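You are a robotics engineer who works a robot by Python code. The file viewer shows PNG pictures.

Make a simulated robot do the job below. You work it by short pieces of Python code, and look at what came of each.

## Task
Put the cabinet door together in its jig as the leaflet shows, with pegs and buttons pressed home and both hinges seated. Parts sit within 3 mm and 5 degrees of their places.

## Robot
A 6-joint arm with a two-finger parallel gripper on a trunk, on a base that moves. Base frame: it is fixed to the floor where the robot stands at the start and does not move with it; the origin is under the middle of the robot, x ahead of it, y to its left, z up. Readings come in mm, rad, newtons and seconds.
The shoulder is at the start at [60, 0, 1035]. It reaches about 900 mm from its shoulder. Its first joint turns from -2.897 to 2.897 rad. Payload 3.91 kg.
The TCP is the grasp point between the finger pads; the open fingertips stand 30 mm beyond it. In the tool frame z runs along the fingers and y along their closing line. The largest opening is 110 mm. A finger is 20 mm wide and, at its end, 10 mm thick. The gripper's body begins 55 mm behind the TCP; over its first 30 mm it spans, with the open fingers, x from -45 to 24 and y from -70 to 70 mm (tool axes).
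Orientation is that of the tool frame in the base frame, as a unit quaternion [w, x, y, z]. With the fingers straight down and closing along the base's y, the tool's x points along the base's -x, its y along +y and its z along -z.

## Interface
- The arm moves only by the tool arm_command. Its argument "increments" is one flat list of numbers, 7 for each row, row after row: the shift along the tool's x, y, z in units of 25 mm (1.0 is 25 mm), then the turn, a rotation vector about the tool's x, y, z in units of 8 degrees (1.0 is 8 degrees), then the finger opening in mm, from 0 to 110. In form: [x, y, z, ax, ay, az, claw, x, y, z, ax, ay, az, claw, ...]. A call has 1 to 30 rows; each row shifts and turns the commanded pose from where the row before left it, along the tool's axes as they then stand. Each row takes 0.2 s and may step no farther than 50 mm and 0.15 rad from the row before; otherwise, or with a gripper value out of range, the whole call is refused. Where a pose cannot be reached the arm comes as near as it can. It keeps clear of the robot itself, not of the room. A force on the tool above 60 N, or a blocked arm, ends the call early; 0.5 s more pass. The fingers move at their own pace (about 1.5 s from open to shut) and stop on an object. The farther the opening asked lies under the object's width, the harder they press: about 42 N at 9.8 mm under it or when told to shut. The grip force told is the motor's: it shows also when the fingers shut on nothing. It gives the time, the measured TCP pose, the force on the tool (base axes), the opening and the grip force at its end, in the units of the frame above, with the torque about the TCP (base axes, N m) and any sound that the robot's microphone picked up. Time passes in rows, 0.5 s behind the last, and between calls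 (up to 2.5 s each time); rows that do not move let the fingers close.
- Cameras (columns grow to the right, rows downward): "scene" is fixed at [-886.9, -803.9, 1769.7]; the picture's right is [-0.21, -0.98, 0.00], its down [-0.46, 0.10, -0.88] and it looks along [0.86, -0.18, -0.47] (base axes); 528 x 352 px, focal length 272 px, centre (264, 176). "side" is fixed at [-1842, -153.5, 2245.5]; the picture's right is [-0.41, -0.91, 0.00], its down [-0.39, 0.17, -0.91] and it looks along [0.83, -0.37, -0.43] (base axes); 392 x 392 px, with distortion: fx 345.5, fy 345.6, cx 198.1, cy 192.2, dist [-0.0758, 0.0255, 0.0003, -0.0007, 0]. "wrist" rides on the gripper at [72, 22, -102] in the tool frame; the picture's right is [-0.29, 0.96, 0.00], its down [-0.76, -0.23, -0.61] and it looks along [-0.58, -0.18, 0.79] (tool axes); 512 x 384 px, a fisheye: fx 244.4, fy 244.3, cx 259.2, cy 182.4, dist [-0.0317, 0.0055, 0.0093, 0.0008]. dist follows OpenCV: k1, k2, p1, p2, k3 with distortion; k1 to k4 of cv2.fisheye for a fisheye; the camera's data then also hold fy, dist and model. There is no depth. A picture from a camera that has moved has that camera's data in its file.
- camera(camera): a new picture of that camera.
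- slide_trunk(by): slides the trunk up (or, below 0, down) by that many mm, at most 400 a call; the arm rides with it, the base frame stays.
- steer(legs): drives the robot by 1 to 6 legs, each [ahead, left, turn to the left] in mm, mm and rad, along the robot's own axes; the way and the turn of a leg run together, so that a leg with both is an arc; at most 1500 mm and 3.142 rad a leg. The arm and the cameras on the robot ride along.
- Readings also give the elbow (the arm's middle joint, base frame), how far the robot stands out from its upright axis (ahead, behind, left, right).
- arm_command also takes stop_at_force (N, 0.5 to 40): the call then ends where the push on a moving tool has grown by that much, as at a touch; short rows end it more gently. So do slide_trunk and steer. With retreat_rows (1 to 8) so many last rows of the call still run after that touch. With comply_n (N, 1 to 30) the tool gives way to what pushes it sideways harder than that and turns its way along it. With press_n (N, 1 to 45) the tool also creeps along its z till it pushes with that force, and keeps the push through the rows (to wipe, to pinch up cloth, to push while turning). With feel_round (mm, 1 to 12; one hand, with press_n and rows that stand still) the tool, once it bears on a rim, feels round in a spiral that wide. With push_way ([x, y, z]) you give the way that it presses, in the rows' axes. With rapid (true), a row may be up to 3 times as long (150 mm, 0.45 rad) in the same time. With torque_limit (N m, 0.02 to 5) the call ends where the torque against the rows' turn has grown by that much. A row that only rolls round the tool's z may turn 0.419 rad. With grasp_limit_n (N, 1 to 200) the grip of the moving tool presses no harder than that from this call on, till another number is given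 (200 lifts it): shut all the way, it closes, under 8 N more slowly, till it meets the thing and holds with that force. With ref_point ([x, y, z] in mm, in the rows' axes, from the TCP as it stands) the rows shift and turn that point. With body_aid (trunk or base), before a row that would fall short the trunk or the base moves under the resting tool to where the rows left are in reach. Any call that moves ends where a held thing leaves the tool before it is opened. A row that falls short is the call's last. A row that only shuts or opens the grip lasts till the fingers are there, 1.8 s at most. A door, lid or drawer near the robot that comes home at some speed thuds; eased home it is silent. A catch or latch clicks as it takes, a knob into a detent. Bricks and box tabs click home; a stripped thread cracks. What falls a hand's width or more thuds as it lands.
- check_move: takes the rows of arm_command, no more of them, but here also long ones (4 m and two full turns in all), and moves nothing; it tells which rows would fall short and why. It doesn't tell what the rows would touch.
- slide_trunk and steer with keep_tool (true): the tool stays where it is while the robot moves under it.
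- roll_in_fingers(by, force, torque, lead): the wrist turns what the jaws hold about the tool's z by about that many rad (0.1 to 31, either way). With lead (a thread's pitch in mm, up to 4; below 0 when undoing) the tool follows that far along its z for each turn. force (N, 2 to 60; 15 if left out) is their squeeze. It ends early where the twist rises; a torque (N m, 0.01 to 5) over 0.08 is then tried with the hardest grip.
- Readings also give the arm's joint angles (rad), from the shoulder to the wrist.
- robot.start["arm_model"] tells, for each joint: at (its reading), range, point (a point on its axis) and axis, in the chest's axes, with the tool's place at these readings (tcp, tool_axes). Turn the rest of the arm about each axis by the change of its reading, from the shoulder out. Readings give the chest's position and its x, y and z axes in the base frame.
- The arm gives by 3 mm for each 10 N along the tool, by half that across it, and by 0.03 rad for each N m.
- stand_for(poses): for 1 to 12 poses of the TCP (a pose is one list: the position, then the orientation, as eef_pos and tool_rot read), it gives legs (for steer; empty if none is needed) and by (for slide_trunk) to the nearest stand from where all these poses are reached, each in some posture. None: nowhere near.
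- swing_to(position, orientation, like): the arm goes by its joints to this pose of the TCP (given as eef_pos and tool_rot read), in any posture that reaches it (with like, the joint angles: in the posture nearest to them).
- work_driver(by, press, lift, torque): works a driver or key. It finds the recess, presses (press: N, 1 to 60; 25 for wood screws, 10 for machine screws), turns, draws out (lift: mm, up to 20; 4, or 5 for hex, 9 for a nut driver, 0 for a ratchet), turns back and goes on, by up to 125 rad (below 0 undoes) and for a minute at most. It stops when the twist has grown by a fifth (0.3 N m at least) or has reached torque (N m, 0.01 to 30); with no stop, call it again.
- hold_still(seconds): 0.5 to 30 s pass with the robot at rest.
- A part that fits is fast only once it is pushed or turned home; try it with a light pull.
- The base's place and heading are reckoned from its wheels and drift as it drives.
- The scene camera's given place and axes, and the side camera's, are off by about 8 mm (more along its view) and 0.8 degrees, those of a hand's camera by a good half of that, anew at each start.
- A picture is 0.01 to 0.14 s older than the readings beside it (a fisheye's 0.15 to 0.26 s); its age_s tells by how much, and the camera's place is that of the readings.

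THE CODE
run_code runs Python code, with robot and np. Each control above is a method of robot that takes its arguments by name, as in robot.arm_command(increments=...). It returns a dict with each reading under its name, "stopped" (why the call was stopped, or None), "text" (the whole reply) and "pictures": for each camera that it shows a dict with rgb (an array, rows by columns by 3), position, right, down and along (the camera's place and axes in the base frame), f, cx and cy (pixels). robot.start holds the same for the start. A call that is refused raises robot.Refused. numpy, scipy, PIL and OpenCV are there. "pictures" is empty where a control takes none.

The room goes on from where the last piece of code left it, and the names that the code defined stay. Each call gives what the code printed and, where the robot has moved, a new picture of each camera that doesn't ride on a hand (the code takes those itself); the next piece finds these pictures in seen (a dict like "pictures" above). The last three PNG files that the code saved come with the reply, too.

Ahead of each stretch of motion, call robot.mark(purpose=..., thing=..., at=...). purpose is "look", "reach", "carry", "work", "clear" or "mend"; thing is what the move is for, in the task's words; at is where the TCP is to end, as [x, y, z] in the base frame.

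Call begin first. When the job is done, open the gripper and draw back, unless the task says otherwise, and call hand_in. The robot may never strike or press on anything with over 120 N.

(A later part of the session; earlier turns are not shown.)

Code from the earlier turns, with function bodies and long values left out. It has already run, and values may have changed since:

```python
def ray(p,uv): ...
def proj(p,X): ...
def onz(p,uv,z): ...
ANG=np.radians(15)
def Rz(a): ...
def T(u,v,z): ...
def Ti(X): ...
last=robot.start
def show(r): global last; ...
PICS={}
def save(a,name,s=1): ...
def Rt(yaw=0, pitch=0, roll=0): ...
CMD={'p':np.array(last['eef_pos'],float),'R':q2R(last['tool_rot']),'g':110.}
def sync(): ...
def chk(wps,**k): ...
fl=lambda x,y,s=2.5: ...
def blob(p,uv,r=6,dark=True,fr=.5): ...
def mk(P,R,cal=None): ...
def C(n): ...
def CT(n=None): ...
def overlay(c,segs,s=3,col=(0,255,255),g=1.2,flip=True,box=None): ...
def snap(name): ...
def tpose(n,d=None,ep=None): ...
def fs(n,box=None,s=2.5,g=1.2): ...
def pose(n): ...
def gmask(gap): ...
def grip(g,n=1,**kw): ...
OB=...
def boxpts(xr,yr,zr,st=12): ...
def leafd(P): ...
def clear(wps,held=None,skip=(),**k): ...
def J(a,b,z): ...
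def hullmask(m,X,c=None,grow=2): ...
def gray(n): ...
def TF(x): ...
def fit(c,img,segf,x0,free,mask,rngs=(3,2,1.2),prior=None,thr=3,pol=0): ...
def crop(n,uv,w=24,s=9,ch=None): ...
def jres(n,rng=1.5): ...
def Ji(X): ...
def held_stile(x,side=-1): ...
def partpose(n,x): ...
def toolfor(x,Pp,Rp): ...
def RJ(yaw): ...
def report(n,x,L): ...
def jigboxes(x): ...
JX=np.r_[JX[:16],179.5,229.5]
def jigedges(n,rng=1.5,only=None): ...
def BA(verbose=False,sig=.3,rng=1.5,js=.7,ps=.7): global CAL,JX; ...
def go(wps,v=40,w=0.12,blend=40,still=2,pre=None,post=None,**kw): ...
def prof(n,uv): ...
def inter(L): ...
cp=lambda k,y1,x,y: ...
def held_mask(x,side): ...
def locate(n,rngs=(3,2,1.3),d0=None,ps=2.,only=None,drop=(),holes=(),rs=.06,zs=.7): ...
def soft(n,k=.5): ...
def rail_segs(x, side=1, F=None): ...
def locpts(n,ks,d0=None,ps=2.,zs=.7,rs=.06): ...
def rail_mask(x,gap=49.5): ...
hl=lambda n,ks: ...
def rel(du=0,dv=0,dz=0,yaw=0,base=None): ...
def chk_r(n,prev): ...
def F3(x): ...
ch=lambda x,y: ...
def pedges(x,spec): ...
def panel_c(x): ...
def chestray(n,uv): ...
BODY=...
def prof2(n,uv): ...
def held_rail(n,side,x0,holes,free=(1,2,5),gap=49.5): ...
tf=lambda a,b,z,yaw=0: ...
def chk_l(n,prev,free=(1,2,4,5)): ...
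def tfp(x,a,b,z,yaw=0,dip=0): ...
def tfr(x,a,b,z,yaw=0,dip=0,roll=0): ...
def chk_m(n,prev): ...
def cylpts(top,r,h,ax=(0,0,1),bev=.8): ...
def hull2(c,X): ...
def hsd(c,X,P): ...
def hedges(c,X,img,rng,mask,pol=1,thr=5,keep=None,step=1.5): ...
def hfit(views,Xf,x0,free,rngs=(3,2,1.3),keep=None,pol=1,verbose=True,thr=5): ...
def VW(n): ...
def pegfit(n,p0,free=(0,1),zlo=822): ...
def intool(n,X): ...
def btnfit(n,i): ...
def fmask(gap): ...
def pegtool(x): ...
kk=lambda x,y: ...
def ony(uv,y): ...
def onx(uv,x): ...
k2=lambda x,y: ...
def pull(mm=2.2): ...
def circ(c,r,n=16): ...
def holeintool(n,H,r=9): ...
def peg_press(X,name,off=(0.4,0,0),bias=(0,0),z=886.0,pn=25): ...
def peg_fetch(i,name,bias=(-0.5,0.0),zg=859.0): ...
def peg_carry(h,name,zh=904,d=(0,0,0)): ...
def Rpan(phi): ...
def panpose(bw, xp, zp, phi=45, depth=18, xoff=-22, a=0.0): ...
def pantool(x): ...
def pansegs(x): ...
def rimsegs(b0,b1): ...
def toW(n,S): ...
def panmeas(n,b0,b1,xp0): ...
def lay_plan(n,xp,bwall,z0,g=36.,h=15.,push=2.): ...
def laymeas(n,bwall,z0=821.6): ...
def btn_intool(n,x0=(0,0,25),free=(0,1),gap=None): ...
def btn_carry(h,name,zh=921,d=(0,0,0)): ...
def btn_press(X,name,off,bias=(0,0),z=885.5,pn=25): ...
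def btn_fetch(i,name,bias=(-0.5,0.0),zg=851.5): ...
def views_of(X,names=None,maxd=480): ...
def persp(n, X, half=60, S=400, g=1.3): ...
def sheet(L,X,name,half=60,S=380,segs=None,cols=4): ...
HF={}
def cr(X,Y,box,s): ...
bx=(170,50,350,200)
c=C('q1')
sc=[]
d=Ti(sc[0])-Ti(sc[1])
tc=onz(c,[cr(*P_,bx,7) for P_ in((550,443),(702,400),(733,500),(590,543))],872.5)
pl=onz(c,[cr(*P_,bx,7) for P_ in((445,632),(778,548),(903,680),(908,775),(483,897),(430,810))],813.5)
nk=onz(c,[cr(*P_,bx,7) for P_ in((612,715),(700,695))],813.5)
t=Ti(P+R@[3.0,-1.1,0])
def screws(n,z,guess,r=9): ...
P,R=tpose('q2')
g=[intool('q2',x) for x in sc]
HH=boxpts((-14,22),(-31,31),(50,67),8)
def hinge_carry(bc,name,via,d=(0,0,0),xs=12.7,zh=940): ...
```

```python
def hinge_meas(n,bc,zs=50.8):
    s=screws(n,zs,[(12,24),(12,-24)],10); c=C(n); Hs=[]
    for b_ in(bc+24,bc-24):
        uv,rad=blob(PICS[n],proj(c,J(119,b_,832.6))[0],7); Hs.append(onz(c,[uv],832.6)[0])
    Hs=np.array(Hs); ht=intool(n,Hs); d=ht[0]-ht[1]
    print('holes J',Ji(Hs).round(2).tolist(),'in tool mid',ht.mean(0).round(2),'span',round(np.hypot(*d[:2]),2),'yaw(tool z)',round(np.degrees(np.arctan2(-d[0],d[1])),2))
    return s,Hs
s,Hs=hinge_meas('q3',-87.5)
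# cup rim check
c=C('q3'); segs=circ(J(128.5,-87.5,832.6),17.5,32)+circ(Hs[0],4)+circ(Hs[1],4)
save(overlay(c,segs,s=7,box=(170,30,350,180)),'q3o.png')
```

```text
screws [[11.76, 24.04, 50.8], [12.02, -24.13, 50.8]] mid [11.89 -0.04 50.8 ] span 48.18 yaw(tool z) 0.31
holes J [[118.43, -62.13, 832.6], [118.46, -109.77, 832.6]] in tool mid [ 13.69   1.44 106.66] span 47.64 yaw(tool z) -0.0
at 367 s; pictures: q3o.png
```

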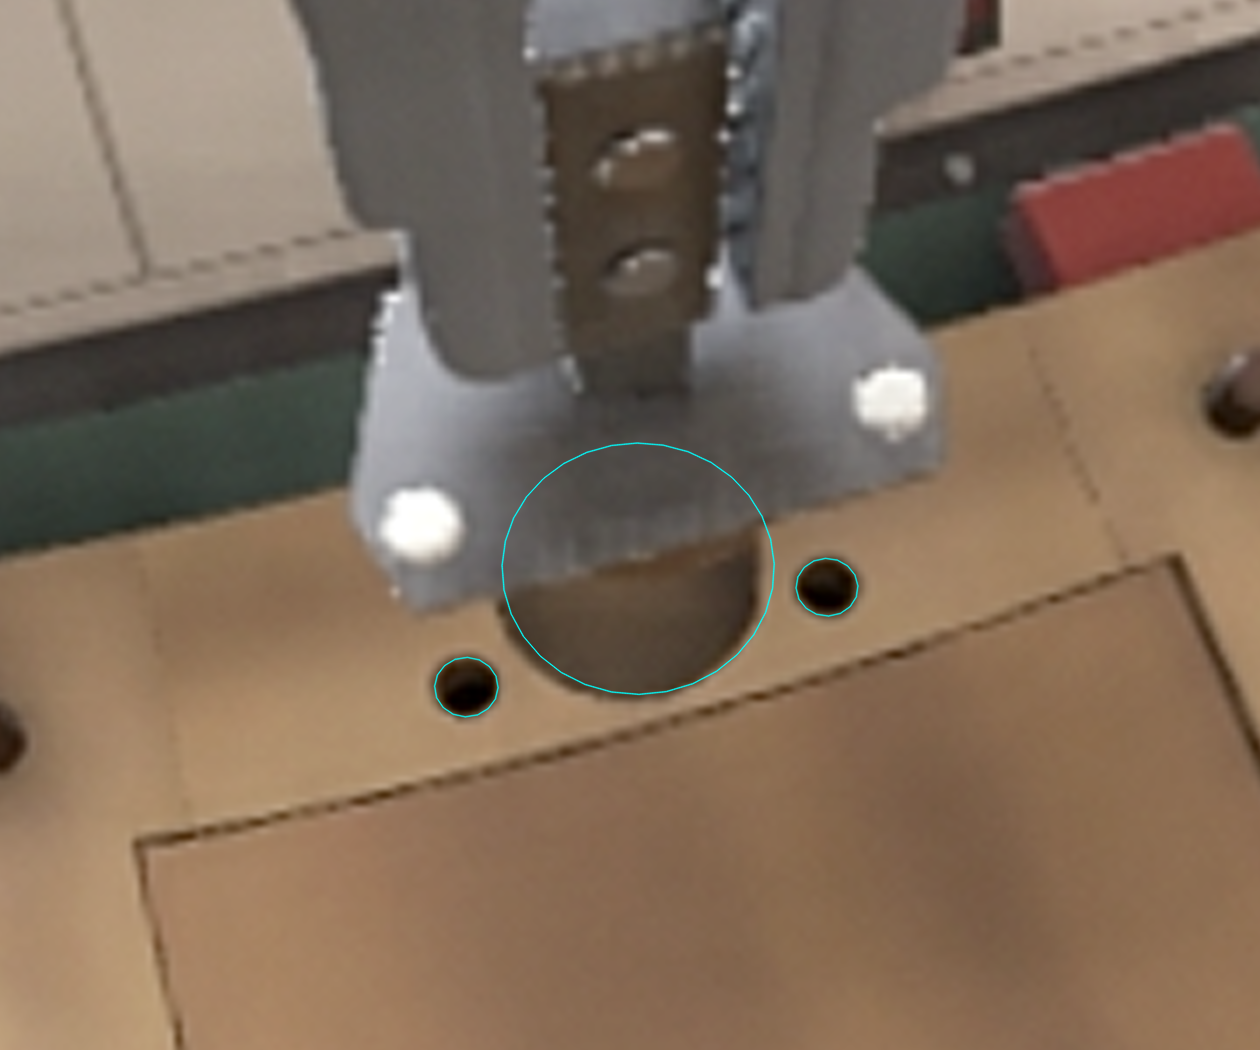

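```python
def hinge_press(n,dxy,name,dyaw=0.,bias=(0,0),z=902.5,pn=30):
    P,R=tpose(n); t=Ti(P+R@[dxy[0],dxy[1],0]); Rr=Rz(np.radians(dyaw))@CMD['R']
    r=go([(T(t[0]+bias[0],t[1]+bias[1],z),Rr,0)],v=15)
    e=Ti(r['eef_pos'])[:2]-t[:2]; print('lateral err',e.round(2))
    if r['stopped'] or np.hypot(*e)>2.2: return None
    robot.mark(purpose='work',thing='hinge',at=T(t[0],t[1],887).round(1).tolist())
    r=robot.arm_command(increments=[0,0,0,0,0,0,0]*5,press_n=pn,feel_round=3); show(r)
    print([l for l in r['text'].split('\n') if any(k in l for k in('heard','went','mean'))]); sync()
    snap(name); save(fs(name,box=(170,30,350,180),s=7),name+'.png')
    return r
r=hinge_press('q3',(1.55,1.4),'q4',bias=(-0.2,0.2))
```

```text
stop None | t 368.1 | tab [ 380.601 -866.119  902.9  ] | F [-0.4, 0.2, -0.5] M [-0.02, 0.0, -0.02] | gap 15.2 42.1 | q [0.681, 1.031, 0.0, 0.874, 0.0, 1.237, -0.675]
   mean force: [0.18, -0.34, -0.81]
  err [1.4 0.5 0.4] [-0.02  0.11  0.03]
lateral err [1.19 0.74]
stop stopped in row 5: it sank and bears again, or is held from two sides; the commanded pose is now the measured one | t 372.9 | tab [ 380.424 -867.935  885.1  ] | F [-2.7, 0.4, 3.6] M [0.0, 0.15, -0.01] | gap 15.2 41.6 | q [0.684, 1.058, 0.0, 0.876, 0.002, 1.21, -0.679]
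['mean force: [-0.89, 0.2, 7.31]', 'the tool went since the first touch: [0.3, -2.5, -11.4]']
at 373 s; pictures: scene, side, q4.png
```

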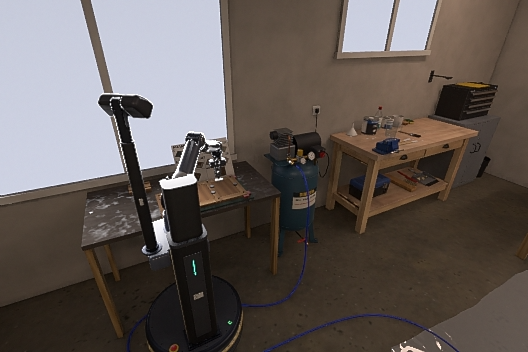

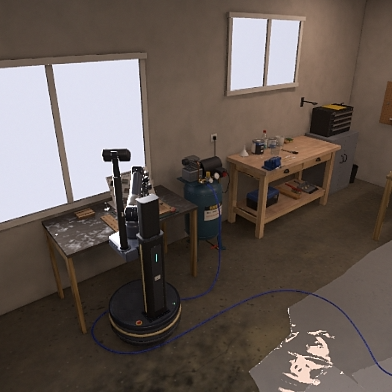

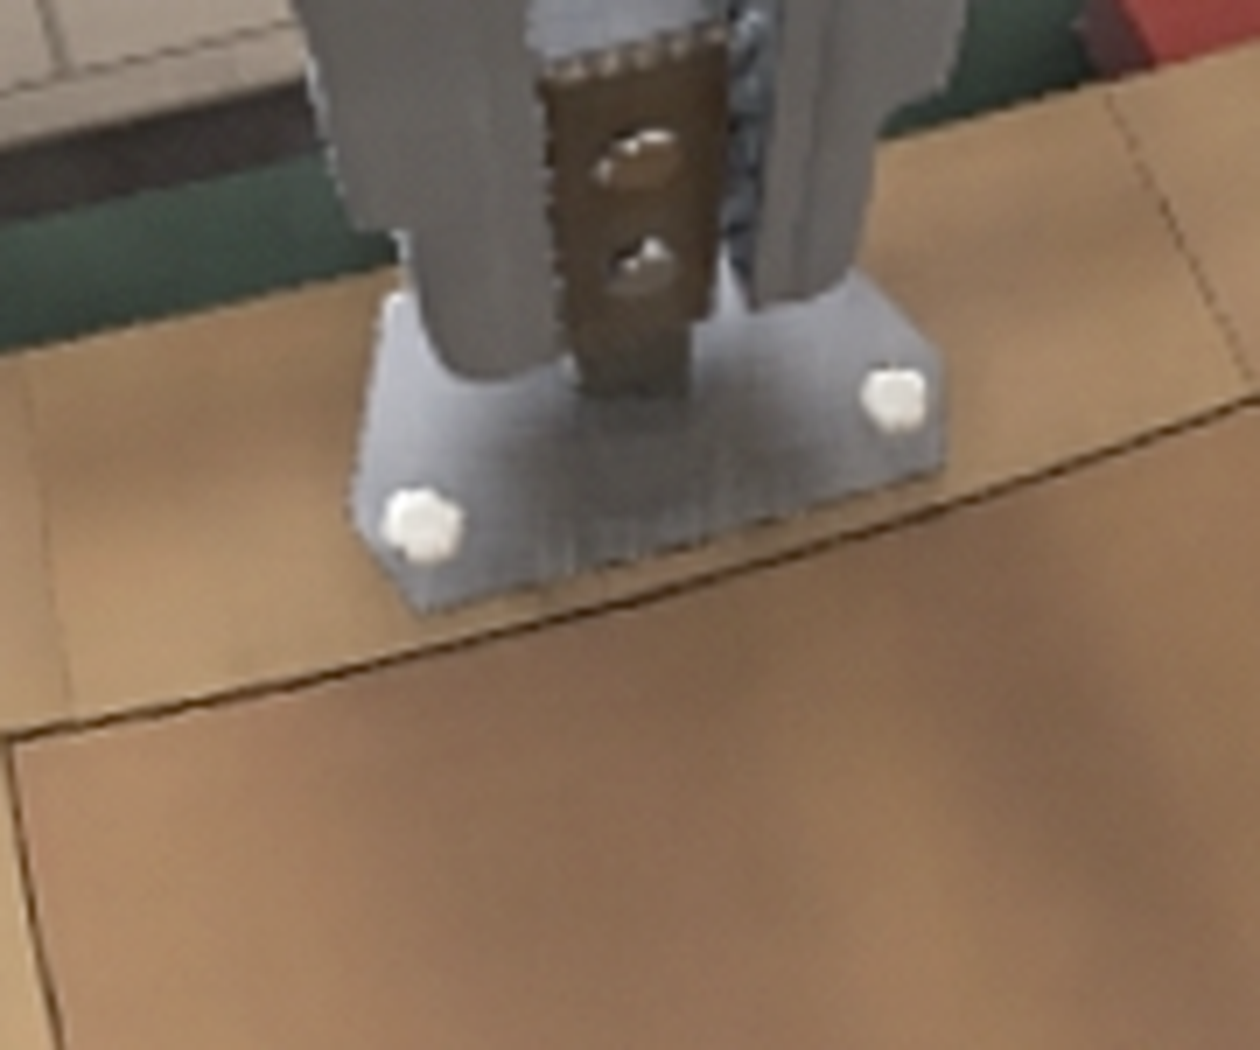

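```python
print(r['text'])
r=pull(2.8); snap('q5'); print(pose('q4'),pose('q5'))
save(np.hstack([fs('q4',box=(190,60,330,170),s=5),fs('q5',box=(190,60,330,170),s=5)]),'cmp.png')
```

```text
t: 372.9
eef_pos: [914.1, -854.9, 885.1]
tool_rot: [-0.001, -0.141, 0.99, 0.001]
ft_force: [-2.7, 0.4, 3.6]
mean force: [-0.89, 0.2, 7.31]
wrist_torque: [0.0, 0.15, -0.01]
finger_gap: 15.2
grasp_force: 41.6
joint angles: [0.684, 1.058, 0.0, 0.876, 0.002, 1.21, -0.679]
elbow: [633.2, -738.5, 1238.7]
joints allow a turn about the tool's z of: [3.665, -2.269]
the tool went since the first touch: [0.3, -2.5, -11.4]
trunk travel left (down, up): [-475.0, 115.0]
robot x, y, heading: [297.1, -643.4, 0.289]
stands out: [584.0, 296.0, 296.0, 439.0]
chest position: [298.2, -639.0, 1034.4]
chest axes: [[0.9589, 0.2837, -0.0005], [-0.2837, 0.9589, 0.0004], [0.0006, -0.0002, 1.0]]
stopped in row 5: it sank and bears again, or is held from two sides; the commanded pose is now the measured one
stop None | t 373.9 | tab [ 380.571 -869.32   885.5  ] | F [-3.2, 1.2, -1.8] M [0.04, 0.21, -0.02] | gap 15.2 41.8 | q [0.686, 1.061, 0.0, 0.869, 0.002, 1.218, -0.681]
  pull mean force [-3.12, 0.8, -1.81]
(array([ 380.67, -868.23,  885.65]), 'yaw', np.float64(1.17), 'zaxis deg', array([-0.1 ,  0.22])) (array([ 380.11, -869.13,  886.25]), 'yaw', np.float64(1.13), 'zaxis deg', array([-0.35,  0.4 ]))
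at 374 s; pictures: scene, side, cmp.png
```

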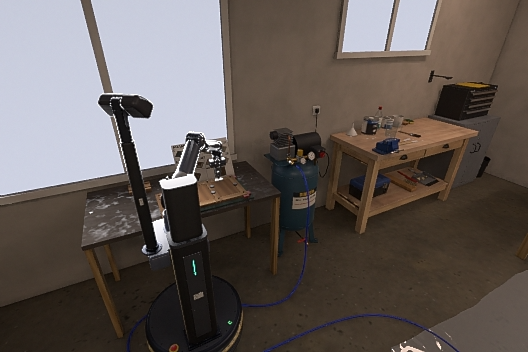

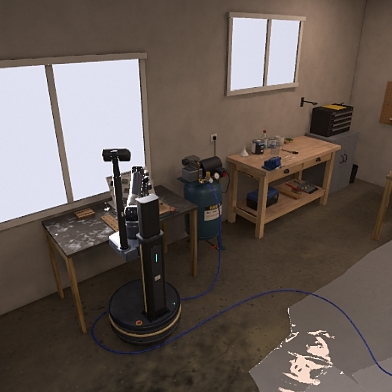

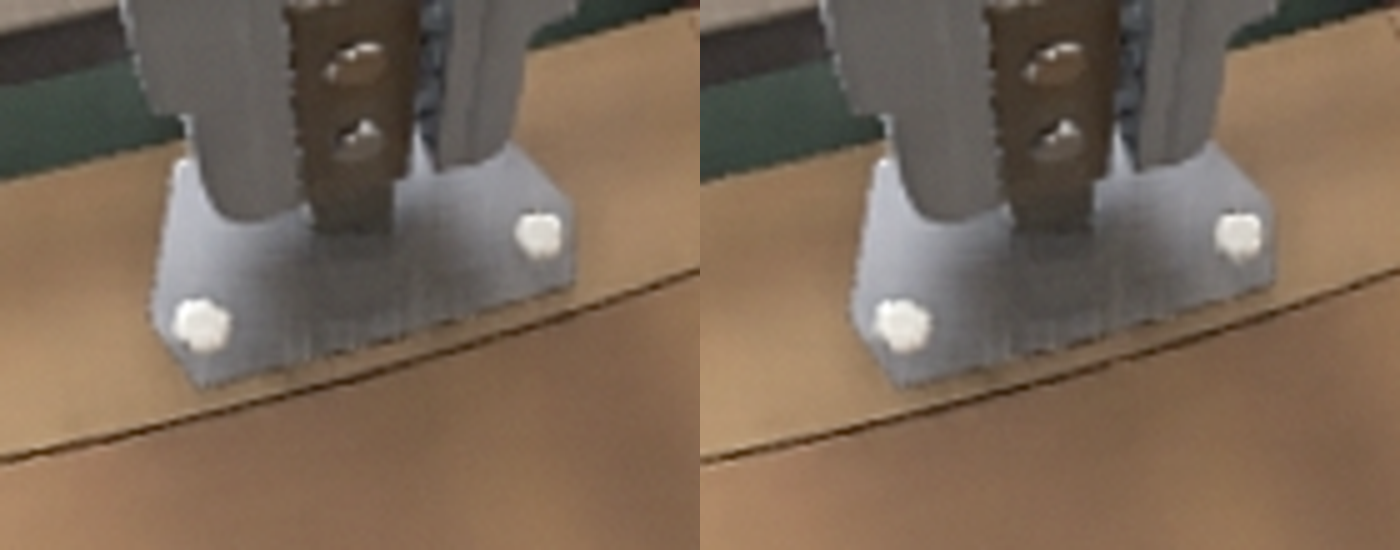

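```python
robot.mark(purpose='work',thing='hinge',at=np.array(last['eef_pos']).round(1).tolist())
r=show(robot.arm_command(increments=[0.5/25,0.5/25,3/25,0,0,0,0]+[0,0,3/25,0,0,0,0]*7,stop_at_force=38)); print(r['text'])
if r['stopped']: sync()
else: CMD['p']=CMD['p']+CMD['R']@[.5,.5,24]
snap('q6'); print(pose('q6')); screws('q6',50.8,[(12,24),(12,-24)],10)
save(np.hstack([fs('q4',box=(190,60,330,170),s=5),fs('q6',box=(190,60,330,170),s=5)]),'cmp.png')
```

```text
stop None | t 375.8 | tab [ 380.5   -869.198  882.   ] | F [-6.6, 0.0, 35.1] M [0.24, 0.0, -0.03] | gap 15.4 42.0 | q [0.686, 1.063, 0.0, 0.885, 0.007, 1.18, -0.682]
t: 375.8
eef_pos: [914.5, -856.1, 882.0]
tool_rot: [0.008, -0.141, 0.99, -0.002]
ft_force: [-6.6, 0.0, 35.1]
wrist_torque: [0.24, 0.0, -0.03]
finger_gap: 15.4
grasp_force: 42.0
joint angles: [0.686, 1.063, 0.0, 0.885, 0.007, 1.18, -0.682]
elbow: [633.9, -736.9, 1238.5]
joints allow a turn about the tool's z of: [3.665, -2.269]
trunk travel left (down, up): [-475.0, 115.0]
robot x, y, heading: [297.1, -643.3, 0.289]
stands out: [582.0, 296.0, 296.0, 439.0]
chest position: [295.2, -637.9, 1034.6]
chest axes: [[0.9588, 0.2839, 0.0013], [-0.2839, 0.9588, -0.0009], [-0.0015, 0.0005, 1.0]]
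(array([ 381.06, -868.78,  882.37]), 'yaw', np.float64(1.15), 'zaxis deg', array([ 0.89, -0.27]))
screws [[12.18, 24.23, 50.8], [11.99, -24.66, 50.8]] mid [12.08 -0.21 50.8 ] span 48.89 yaw(tool z) -0.22
at 376 s; pictures: scene, side, cmp.png
```

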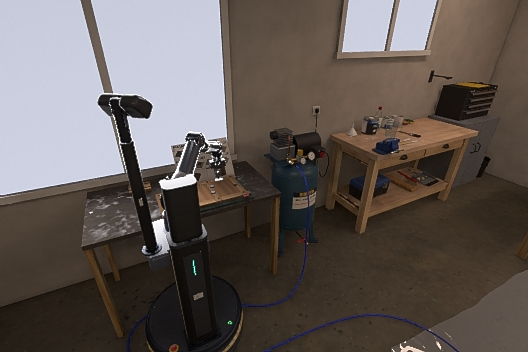

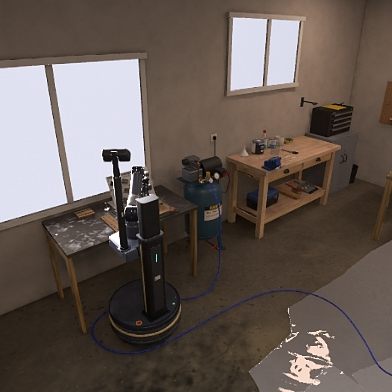

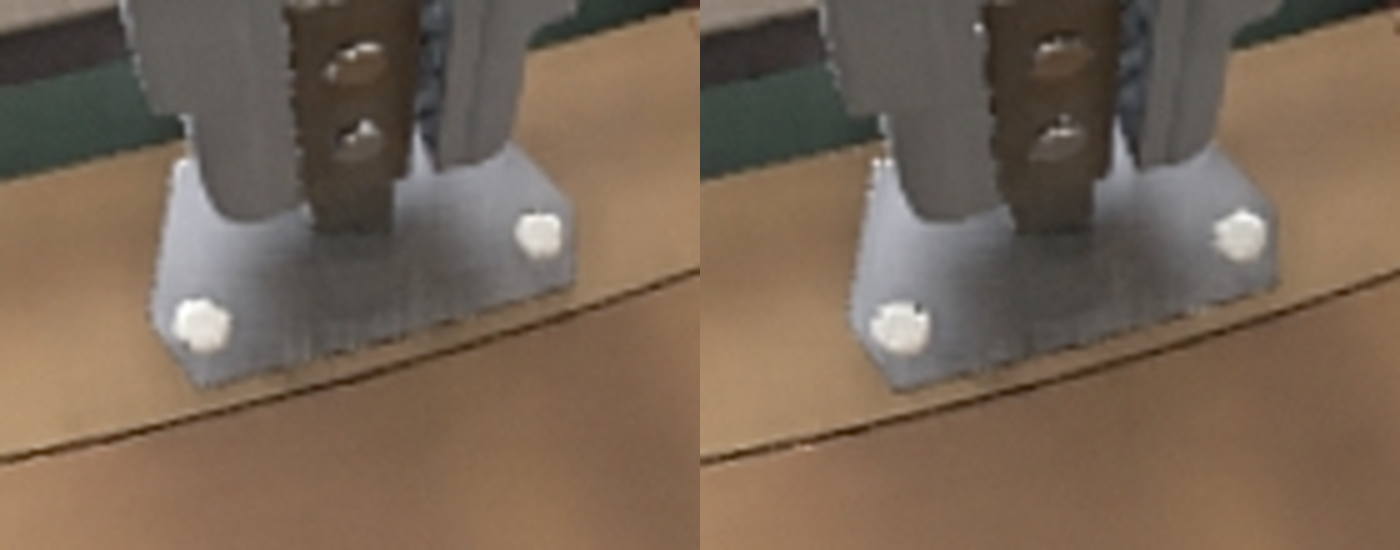

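```python
OB['hA']=((365,392),(-902,-836),(830,893))
pc=Ti(last['eef_pos'])
w=[(T(pc[0]-0.5,pc[1]+0.5,940),Rt(1.1),40),(T(425,-640,942),Rt(28),40),(T(490.3,-529.5,930),Rt(46.3),40),(T(490.3,-529.5,914),Rt(46.3),40)]
sv=CMD['p'].copy();g0=CMD['g'];CMD['g']=40;CMD['p']=np.array(last['eef_pos']); clear(w,blend=15,skip=('jig','hingeA')); CMD['p']=sv; chk(w,blend=15); CMD['g']=g0
robot.mark(purpose='clear',thing='hinge',at=w[0][0].round(1).tolist())
r=show(robot.arm_command(increments=[0,0,-6/25,0,0,0,0]*3+[0,0,0,0,0,0,0])); CMD['p']=CMD['p']+CMD['R']@[0,0,-18]
print(Ti(CMD['p']))
```

```text
{('fing', 'hingeB'): (9, [490.0, -529.0, 914.0]), ('fing', 'hA'): (-12, [380.0, -869.0, 906.0]), ('fing', 'leaflet'): (21, [465.0, -572.0, 935.0])}
14 every row is in reach
stop None | t 376.7 | tab [ 381.739 -867.666  883.5  ] | F [-1.0, -2.0, 1.6] M [-0.02, -0.06, -0.03] | gap 15.1 42.0 | q [0.682, 1.056, 0.0, 0.888, 0.002, 1.189, -0.679]
[ 379.908 -867.439  881.902]
at 377 s; pictures: scene, side
```

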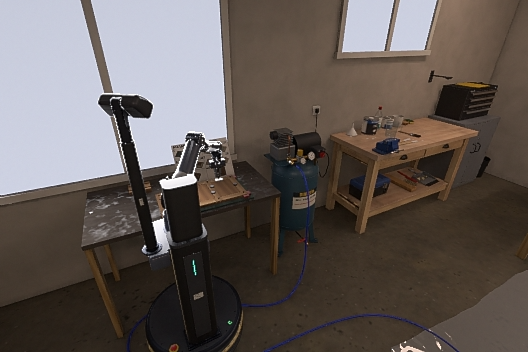

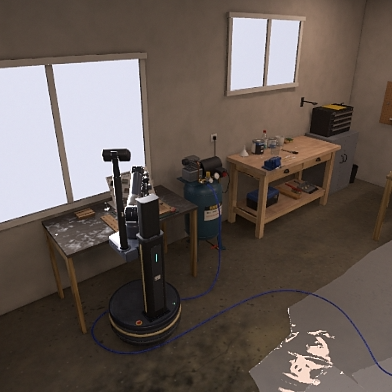

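```python
w=[(T(380.3,-867.8,942),Rt(1.1),40),(T(410,-600,942),Rt(33),40),(T(490.3,-529.5,930),Rt(46.3),40),(T(490.3,-529.5,914),Rt(46.3),40)]
grip(40,1)
clear(w,blend=18,skip=('jig','hingeA','hA'))
robot.mark(purpose='reach',thing='hinge',at=T(490.3,-529.5,866).round(1).tolist())
r=go(w,blend=18,still=3)
snap('q7'); print(pose('q7'))
zs=intool('q7',T(481,-539,815.5))[2]
s=screws('q7',zs,[intool('q7',T(*HF['L'])),intool('q7',T(*HF['R']))],9)
save(fs('q7',s=2.5),'q7.png'); save(fs('q7',box=(170,50,350,200),s=6),'q7z.png')
```

```text
stop None | t 377.5 | tab [ 381.051 -866.757  882.7  ] | F [0.0, 0.1, 0.6] M [-0.03, -0.03, 0.0] | gap 40.1 0.1 | q [0.682, 1.059, 0.0, 0.888, 0.002, 1.189, -0.679]
{('fing', 'hingeB'): (9, [490.0, -529.0, 914.0])}
stop None | t 381.6 | tab [ 489.136 -530.991  915.1  ] | F [-0.5, -0.3, 0.8] M [0.02, -0.01, 0.0] | gap 40.1 0.1 | q [0.082, 0.967, 0.0, 0.96, -0.002, 1.208, -0.859]
   mean force: [-0.1, -0.08, -0.18]
  err [-1.2 -1.5  1.1] [-0.02 -0.41 -0.37]
(array([ 489.56, -531.27,  915.43]), 'yaw', np.float64(45.96), 'zaxis deg', array([ 0.41, -0.1 ]))
screws [[12.71, 25.12, 99.88], [11.63, -23.32, 99.88]] mid [12.17  0.9  99.88] span 48.46 yaw(tool z) -1.28
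at 382 s; pictures: scene, side, q7.png, q7z.png
```

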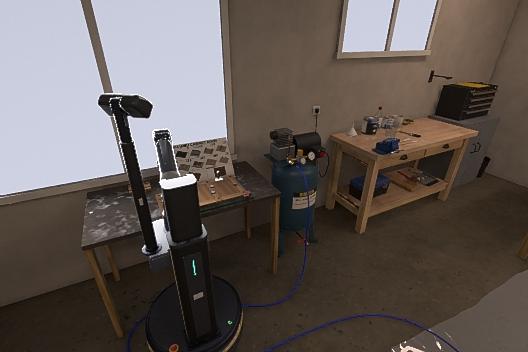

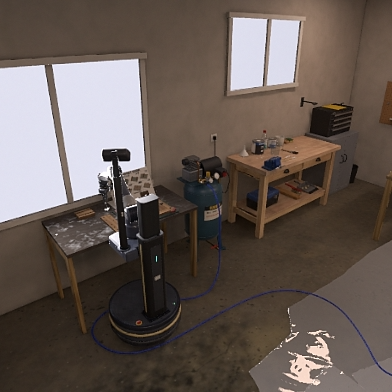

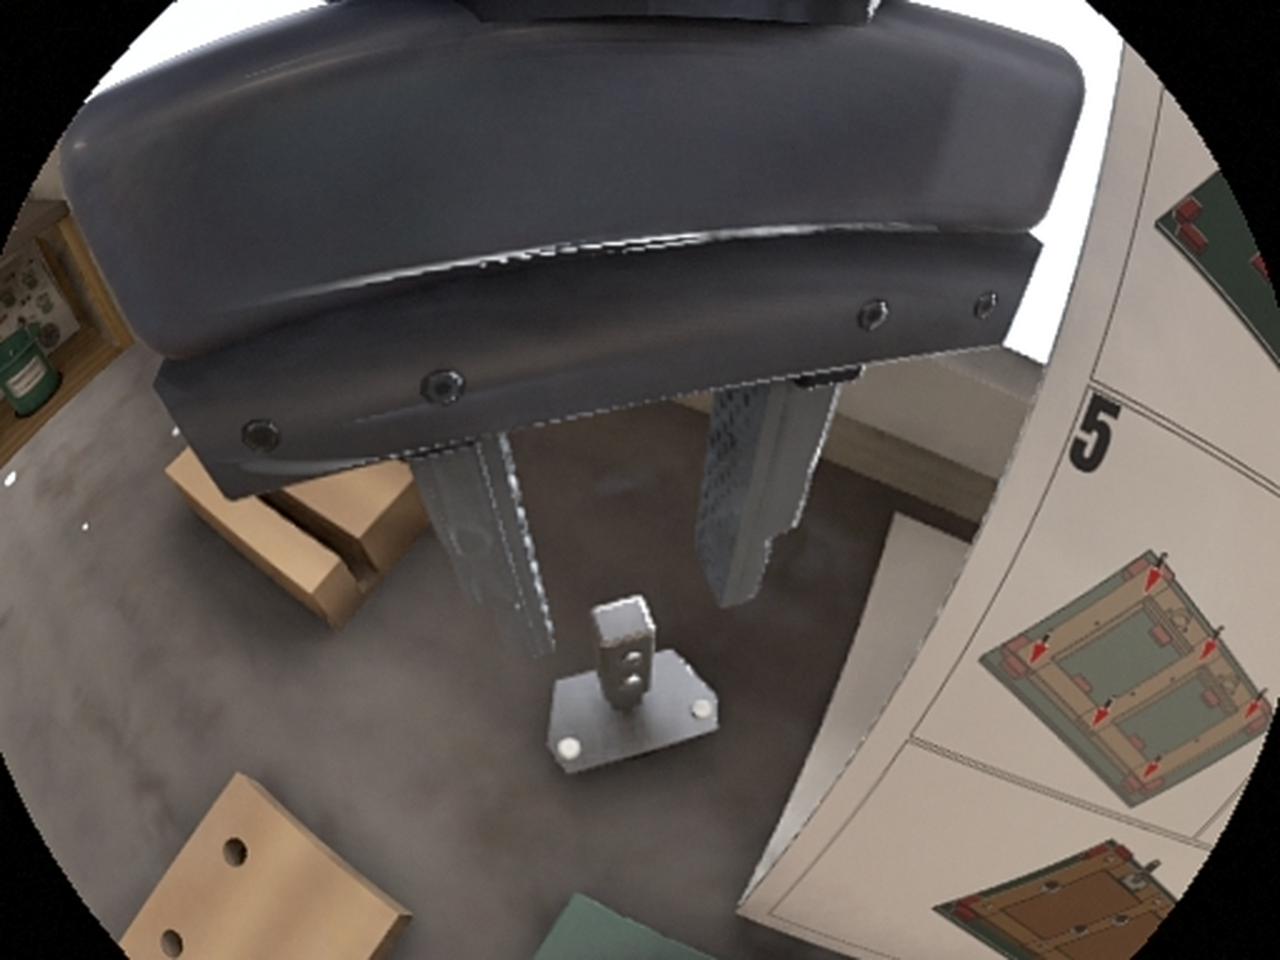

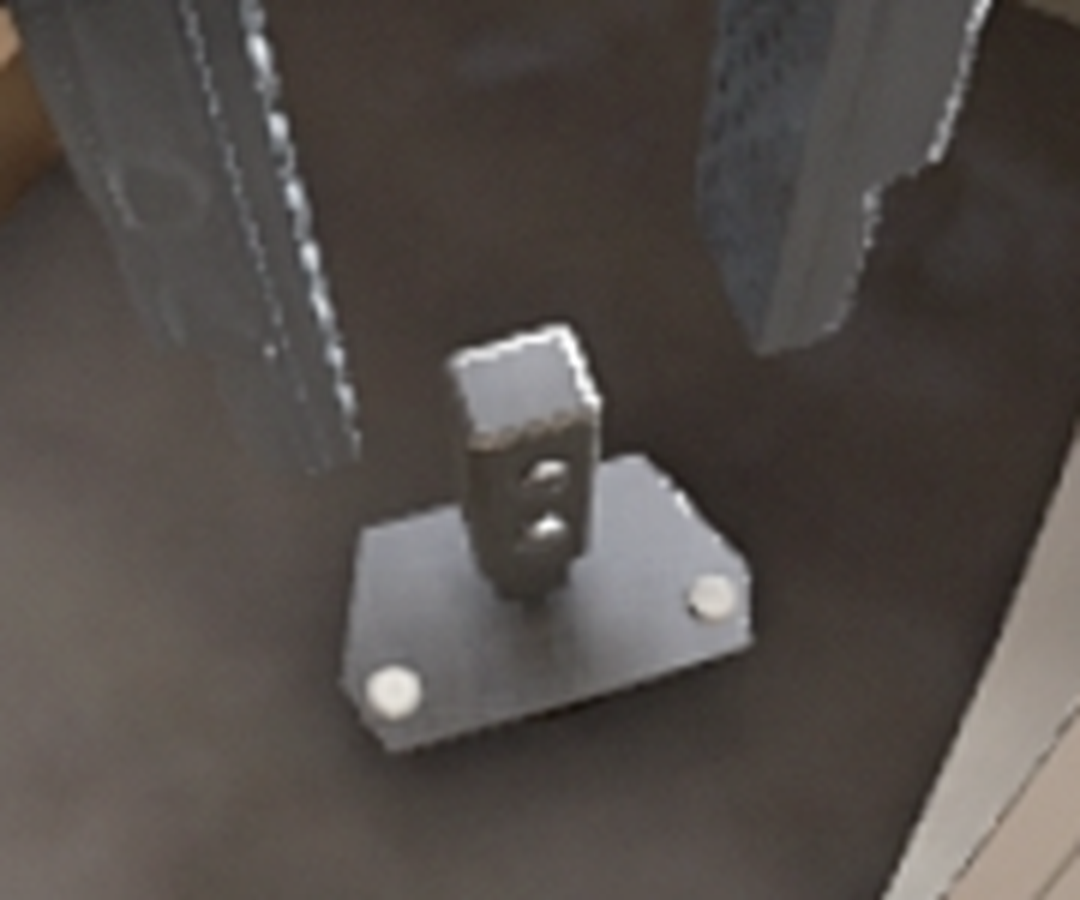

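```python
c=C('q7'); print(Ti(onz(c,[fl(738,912)],800)[0]).round(1))
for px in((850,750),(970,545),(1045,365),(1100,160)):
    d=ray(c,[fl(*px)])[0]; o=Ti(c['position']); dd=d@Rz(ANG); t=(-603-o[1])/dd[1]; print((o+dd*t).round(1))
P,R=tpose('q7'); t=Ti(P+R@[-0.3,0.9,99.9]); print(t)
w=[(T(t[0],t[1],866),Rt(47.2),32)]
clear(w,skip=('hingeB','hingeA')); print(BODY.min(0),BODY.max(0))
```

```text
[ 440.4 -602.1  800. ]
[ 492.  -603.   854.2]
[ 525.2 -603.   915.4]
[ 548.  -603.   954.6]
[ 575.9 -603.   997.8]
[ 489.838 -530.598  815.525]
{('body', 'leaflet'): (17, [490.0, -531.0, 866.0])}
[ -48.  -55. -250.] [100.  55. -55.]
at 382 s; pictures: none, as the robot has not moved
```

```python
r=go([(T(t[0]+0.5,t[1]+0.5,866),Rt(47.4),32)],v=20)
snap('q8'); print(pose('q8'))
zs=intool('q8',T(481,-539,815.5))[2]
s=screws('q8',zs,[(12.5,24),(12.5,-24)],10)
save(fs('q8',box=(170,50,350,200),s=6),'q8.png')
```

```text
stop None | t 383.5 | tab [ 492.343 -532.161  867.   ] | F [0.3, 0.3, -0.2] M [-0.01, 0.02, -0.04] | gap 32.5 0.0 | q [0.084, 1.044, 0.0, 0.967, -0.002, 1.127, -0.883]
   mean force: [0.18, -0.34, 0.37]
  err [ 2.  -2.1  1. ] [-0.14 -0.22 -0.04]
(array([ 492.76, -532.17,  868.07]), 'yaw', np.float64(47.35), 'zaxis deg', array([ 0.15, -0.21]))
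screws [[11.45, 28.31, 52.56], [10.16, -21.19, 52.56]] mid [10.8   3.56 52.56] span 49.52 yaw(tool z) -1.5
at 384 s; pictures: scene, side, q8.png
```

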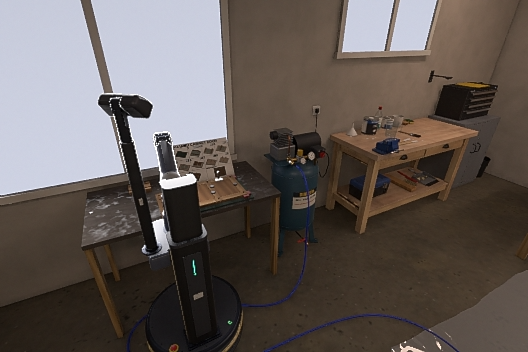

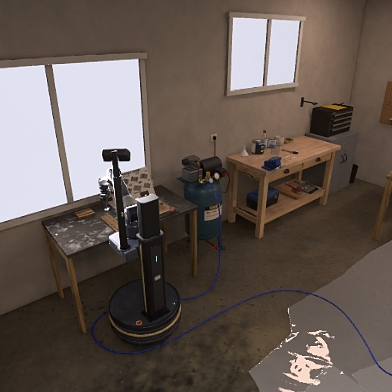

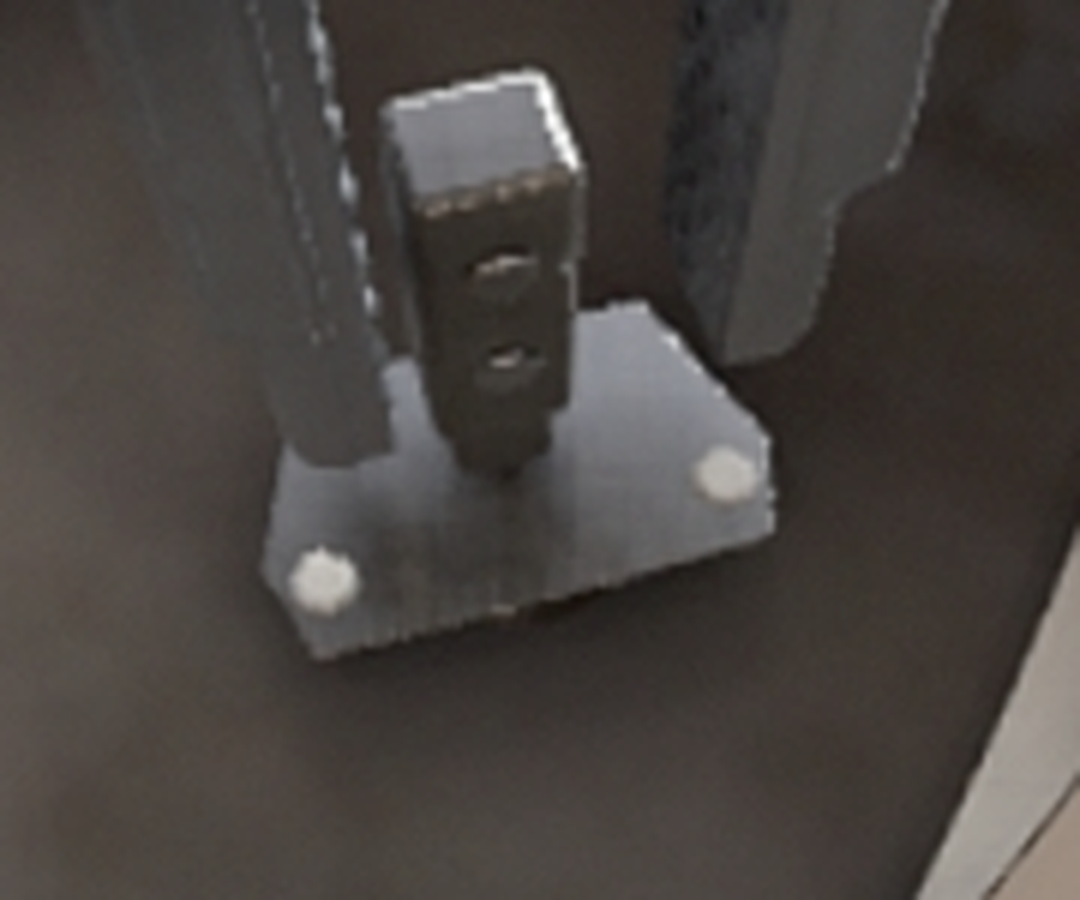

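```python
c=CT('q8'); ss=onz(c,[cr(323,580,bx,6),cr(725,474,bx,6)],51.5); print(ss.round(1),np.linalg.norm(ss[0]-ss[1]))
via=[(T(410,-565,936),Rt(28),0)]
r=hinge_carry(88,'q9',via,d=(-0.5,1.8,0.5),xs=11.0)
if r: s,Hs=hinge_meas('q9',88,zs=51.0)
```

```text
[[ 12.   28.4  51.5]
 [ 12.1 -19.3  51.5]] 47.71313127085284
{('body', 'leaflet'): (18, [490.0, -530.0, 869.0]), ('held', 'jig'): (23, [446.0, -549.0, 933.0]), ('held', 'leaflet'): (25, [467.0, -540.0, 932.0])}
11 every row is in reach
stop None | t 384.0 | tab [ 490.813 -529.37   867.4  ] | F [0.5, 0.1, -0.1] M [0.02, 0.01, 0.01] | gap 15.8 31.4 | q [0.08, 1.04, 0.0, 0.976, -0.003, 1.122, -0.88]
stop None | t 386.9 | tab [ 373.655 -694.99   939.8  ] | F [0.2, -0.8, 0.4] M [-0.01, -0.01, 0.0] | gap 15.1 41.5 | q [0.421, 0.744, 0.0, 1.292, 0.003, 1.105, -0.41]
   mean force: [0.0, -0.35, -0.62]
  err [-1.7 -2.2 -0.2] [ 0.11  0.02 -0.33]
(array([ 373.64, -695.04,  940.27]), 'yaw', np.float64(0.78), 'zaxis deg', array([0.1 , 0.13]))
screws [[11.78, 24.0, 51.0], [11.77, -23.91, 51.0]] mid [11.77  0.05 51.  ] span 47.91 yaw(tool z) -0.01
holes J [[117.85, 110.54, 832.6], [117.97, 62.64, 832.6]] in tool mid [ 10.49   0.51 107.65] span 47.89 yaw(tool z) -0.43
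at 387 s; pictures: scene, side, q9.png
```

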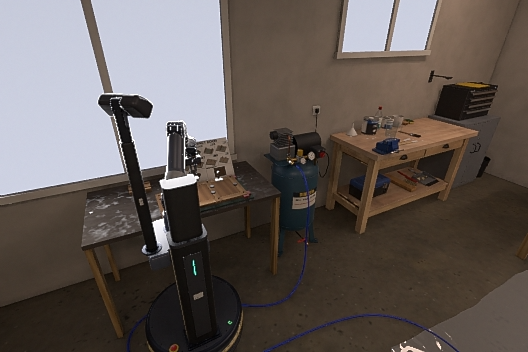

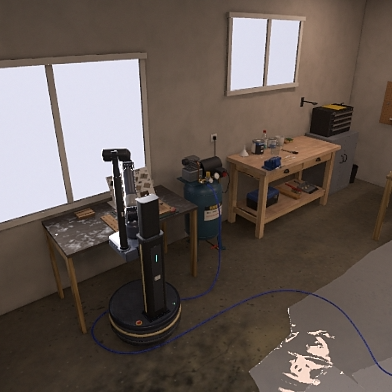

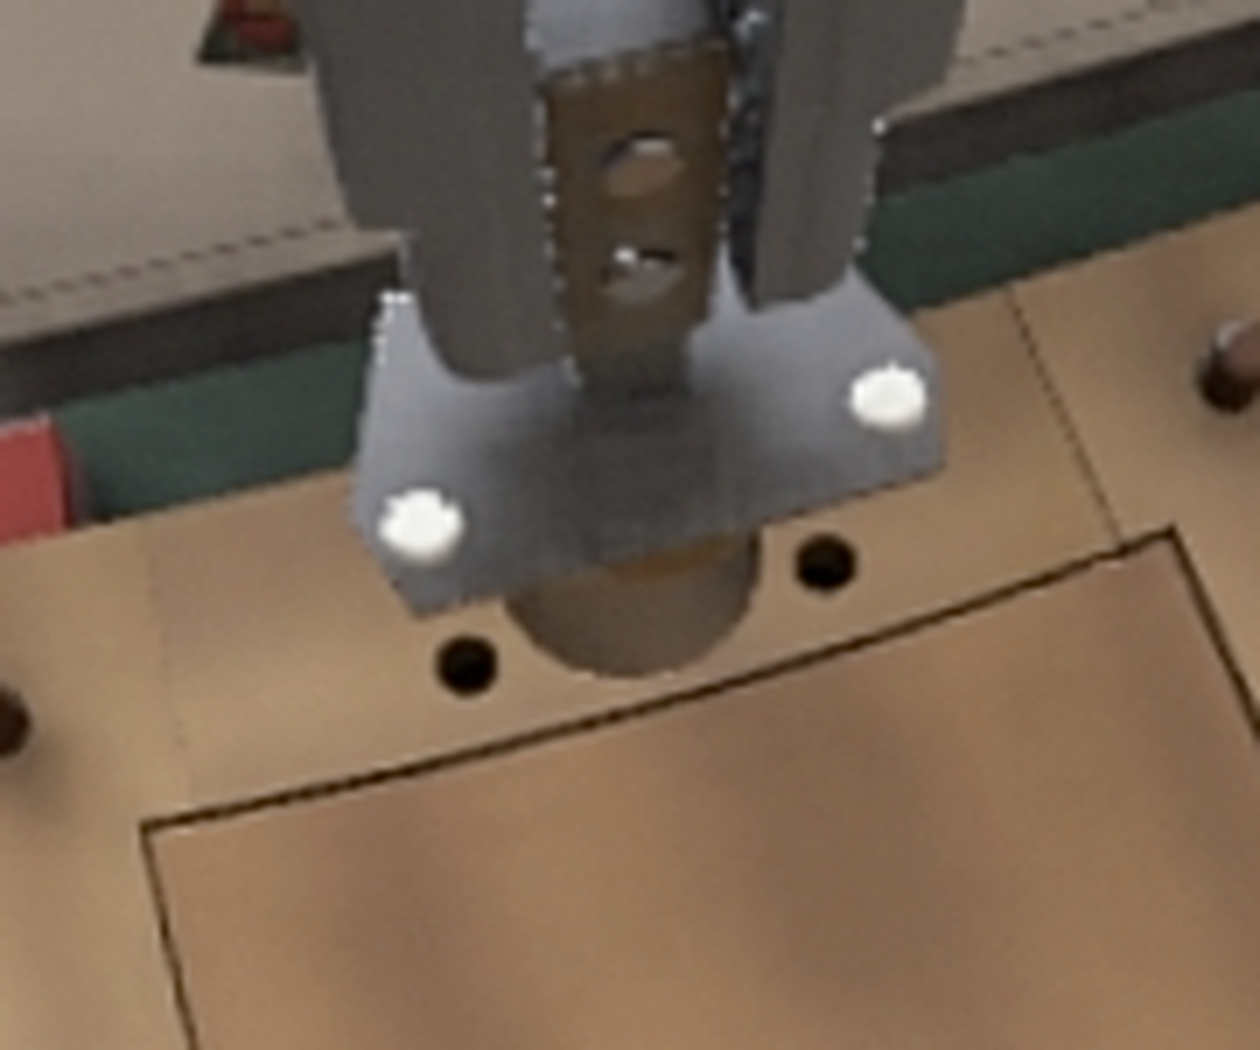

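```python
r=hinge_press('q9',(-1.35,0.45),'q10',dyaw=0.2,bias=(0.0,0.3),z=902.5,pn=35)
if r: print(r['text'][-200:])
if r and r['eef_pos'][2]<888.5: pull(2.5); snap('q11')
```

```text
stop None | t 388.4 | tab [ 374.807 -695.713  904.3  ] | F [0.1, -0.4, -0.2] M [0.0, 0.02, 0.01] | gap 15.1 41.5 | q [0.421, 0.799, 0.0, 1.318, 0.003, 1.018, -0.417]
   mean force: [-0.15, 0.32, -0.52]
  err [-0.2 -1.4  1.8] [ 0.03 -0.23 -0.06]
lateral err [-0.18 -1.14]
stop stopped in row 5: it sank and bears again, or is held from two sides; the commanded pose is now the measured one | t 394.0 | tab [ 376.783 -692.205  886.8  ] | F [-2.9, -0.3, 2.6] M [-0.02, 0.1, 0.01] | gap 15.1 41.5 | q [0.415, 0.838, 0.0, 1.307, -0.002, 1.005, -0.41]
['mean force: [0.08, -0.39, 7.54]', 'the tool went since the first touch: [0.9, 2.4, -11.5]']

chest axes: [[0.9589, 0.2838, -0.0005], [-0.2838, 0.9589, 0.0], [0.0005, 0.0001, 1.0]]
stopped in row 5: it sank and bears again, or is held from two sides; the commanded pose is now the measured one
stop None | t 394.8 | tab [ 376.95  -692.353  887.3  ] | F [-2.8, -0.4, -1.1] M [-0.03, 0.2, -0.04] | gap 15.1 42.0 | q [0.415, 0.84, 0.0, 1.306, -0.002, 1.011, -0.412]
  pull mean force [-2.83, -0.65, -1.31]
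at 395 s; pictures: scene, side, q10.png
```

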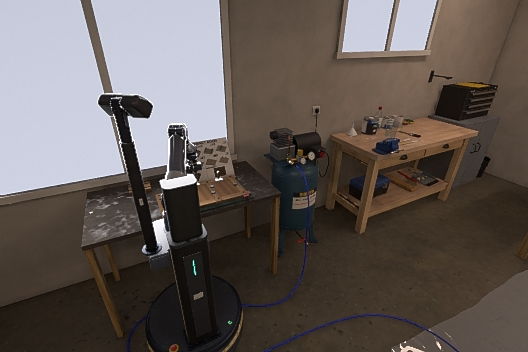

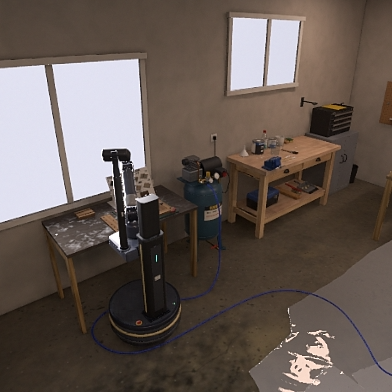

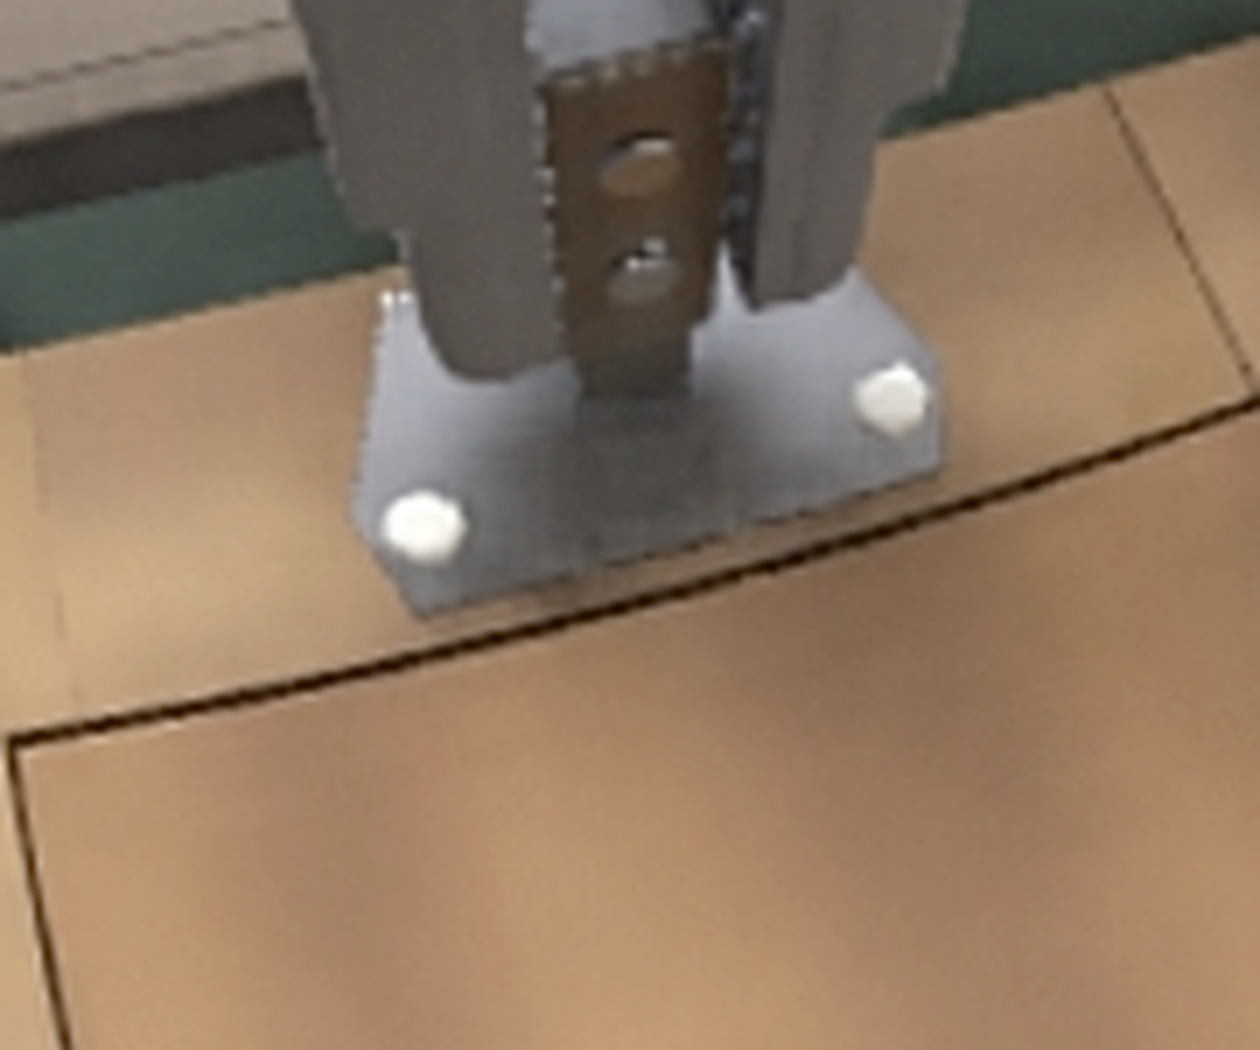

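```python
print(pose('j1'))
pts=dict(hA=J(132,-87.5,892),hB=J(132,87.5,892),hAp=J(128,-87.5,834),hBp=J(128,87.5,834),**{f'c{a}{b}':J(a,b,832.6) for a in(-150,150) for b in(-200,200)},**{f'p{a}{b}':J(a,b,840) for a in(-125,125) for b in(-175,0,175)},bL=J(0,166,840),bR=J(0,-166,840))
for g in (60,110):
  m=gmask(g)|fmask(g)
  for u,v,z,pt in((290,-780,1010,15),(260,-780,1020,25),(230,-780,1020,35),(300,-780,1000,25),(250,-790,990,35)):
    c=mk(T(u,v,z),Rt(1,pt)); hid=[]
    for k,X in pts.items():
        uv=proj(c,X)[0]
        if not(2<uv[0]<509 and 2<uv[1]<381) or m[int(uv[1]),int(uv[0])]: hid.append(k)
    print(g,(u,v,z,pt),hid)
```

```text
(array([ 169.39, -717.87, 1029.34]), 'yaw', np.float64(-0.09), 'zaxis deg', array([-0.11, -0.01]))
60 (290, -780, 1010, 15) ['hA', 'c-150-200', 'c-150200', 'p-125-175', 'p-1250', 'p-125175', 'bL']
60 (260, -780, 1020, 25) ['hA', 'c-150-200', 'c-150200', 'p-125-175', 'p-1250', 'p-125175', 'bL']
60 (230, -780, 1020, 35) ['c-150-200', 'c-150200', 'p-125-175', 'p-1250', 'p-125175', 'bL']
60 (300, -780, 1000, 25) ['c-150-200', 'c-150200', 'p-125-175', 'p-1250', 'p-125175', 'bL']
60 (250, -790, 990, 35) ['hA', 'c-150-200', 'c-150200', 'p-125-175', 'p-1250', 'p-125175', 'bL']
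110 (290, -780, 1010, 15) ['hB', 'c-150-200', 'c-150200', 'p-125-175', 'p-1250', 'p-125175', 'bL']
110 (260, -780, 1020, 25) ['c-150-200', 'c-150200', 'p-125-175', 'p-1250', 'p-125175', 'bL']
110 (230, -780, 1020, 35) ['c-150-200', 'c-150200', 'p-125-175', 'p-1250', 'p-125175', 'bL']
110 (300, -780, 1000, 25) ['c-150-200', 'c-150200', 'p-125-175', 'p-1250', 'p-125175', 'bL']
110 (250, -790, 990, 35) ['hB', 'c-150-200', 'c-150200', 'p-125-175', 'p-1250', 'p-125175', 'bL']
at 395 s; pictures: none, as the robot has not moved
```

```python
res=[]
for g in (80,110):
  m=gmask(g)|fmask(g)
  for u in (200,230,260,290):
   for v in(-740,-780):
    for z in (1040,1080,1120):
     for pt in (0,8,16):
      c=mk(T(u,v,z),Rt(1,pt)); hid=[]
      for k,X in pts.items():
        uv=proj(c,X)[0]
        if not(2<uv[0]<509 and 2<uv[1]<381) or m[int(uv[1]),int(uv[0])]: hid.append(k)
      res.append((len(hid),z,g,u,v,pt,hid))
for x in sorted(res)[:14]: print(x)
```

```text
(3, 1080, 110, 230, -780, 16, ['c-150200', 'p-1250', 'p-125175'])
(3, 1080, 110, 230, -740, 16, ['c-150200', 'p-1250', 'p-125175'])
(3, 1120, 80, 200, -740, 16, ['c-150200', 'p-1250', 'p-125175'])
(3, 1120, 80, 230, -780, 16, ['c-150200', 'p-1250', 'p-125175'])
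(3, 1120, 80, 230, -740, 16, ['c-150200', 'p-1250', 'p-125175'])
(3, 1120, 110, 200, -780, 16, ['c-150200', 'p-1250', 'p-125175'])
(3, 1120, 110, 200, -740, 16, ['c-150200', 'p-1250', 'p-125175'])
(3, 1120, 110, 230, -780, 16, ['c-150200', 'p-1250', 'p-125175'])
(3, 1120, 110, 230, -740, 16, ['c-150200', 'p-1250', 'p-125175'])
(3, 1120, 110, 260, -780, 8, ['c-150200', 'p-1250', 'p-125175'])
(3, 1120, 110, 260, -740, 8, ['c-150200', 'p-1250', 'p-125175'])
(4, 1040, 110, 260, -780, 16, ['c-150-200', 'c-150200', 'p-1250', 'p-125175'])
(4, 1040, 110, 290, -780, 8, ['c-150-200', 'c-150200', 'p-1250', 'p-125175'])
(4, 1080, 80, 200, -740, 16, ['hA', 'c-150200', 'p-1250', 'p-125175'])
at 395 s; pictures: none, as the robot has not moved
```

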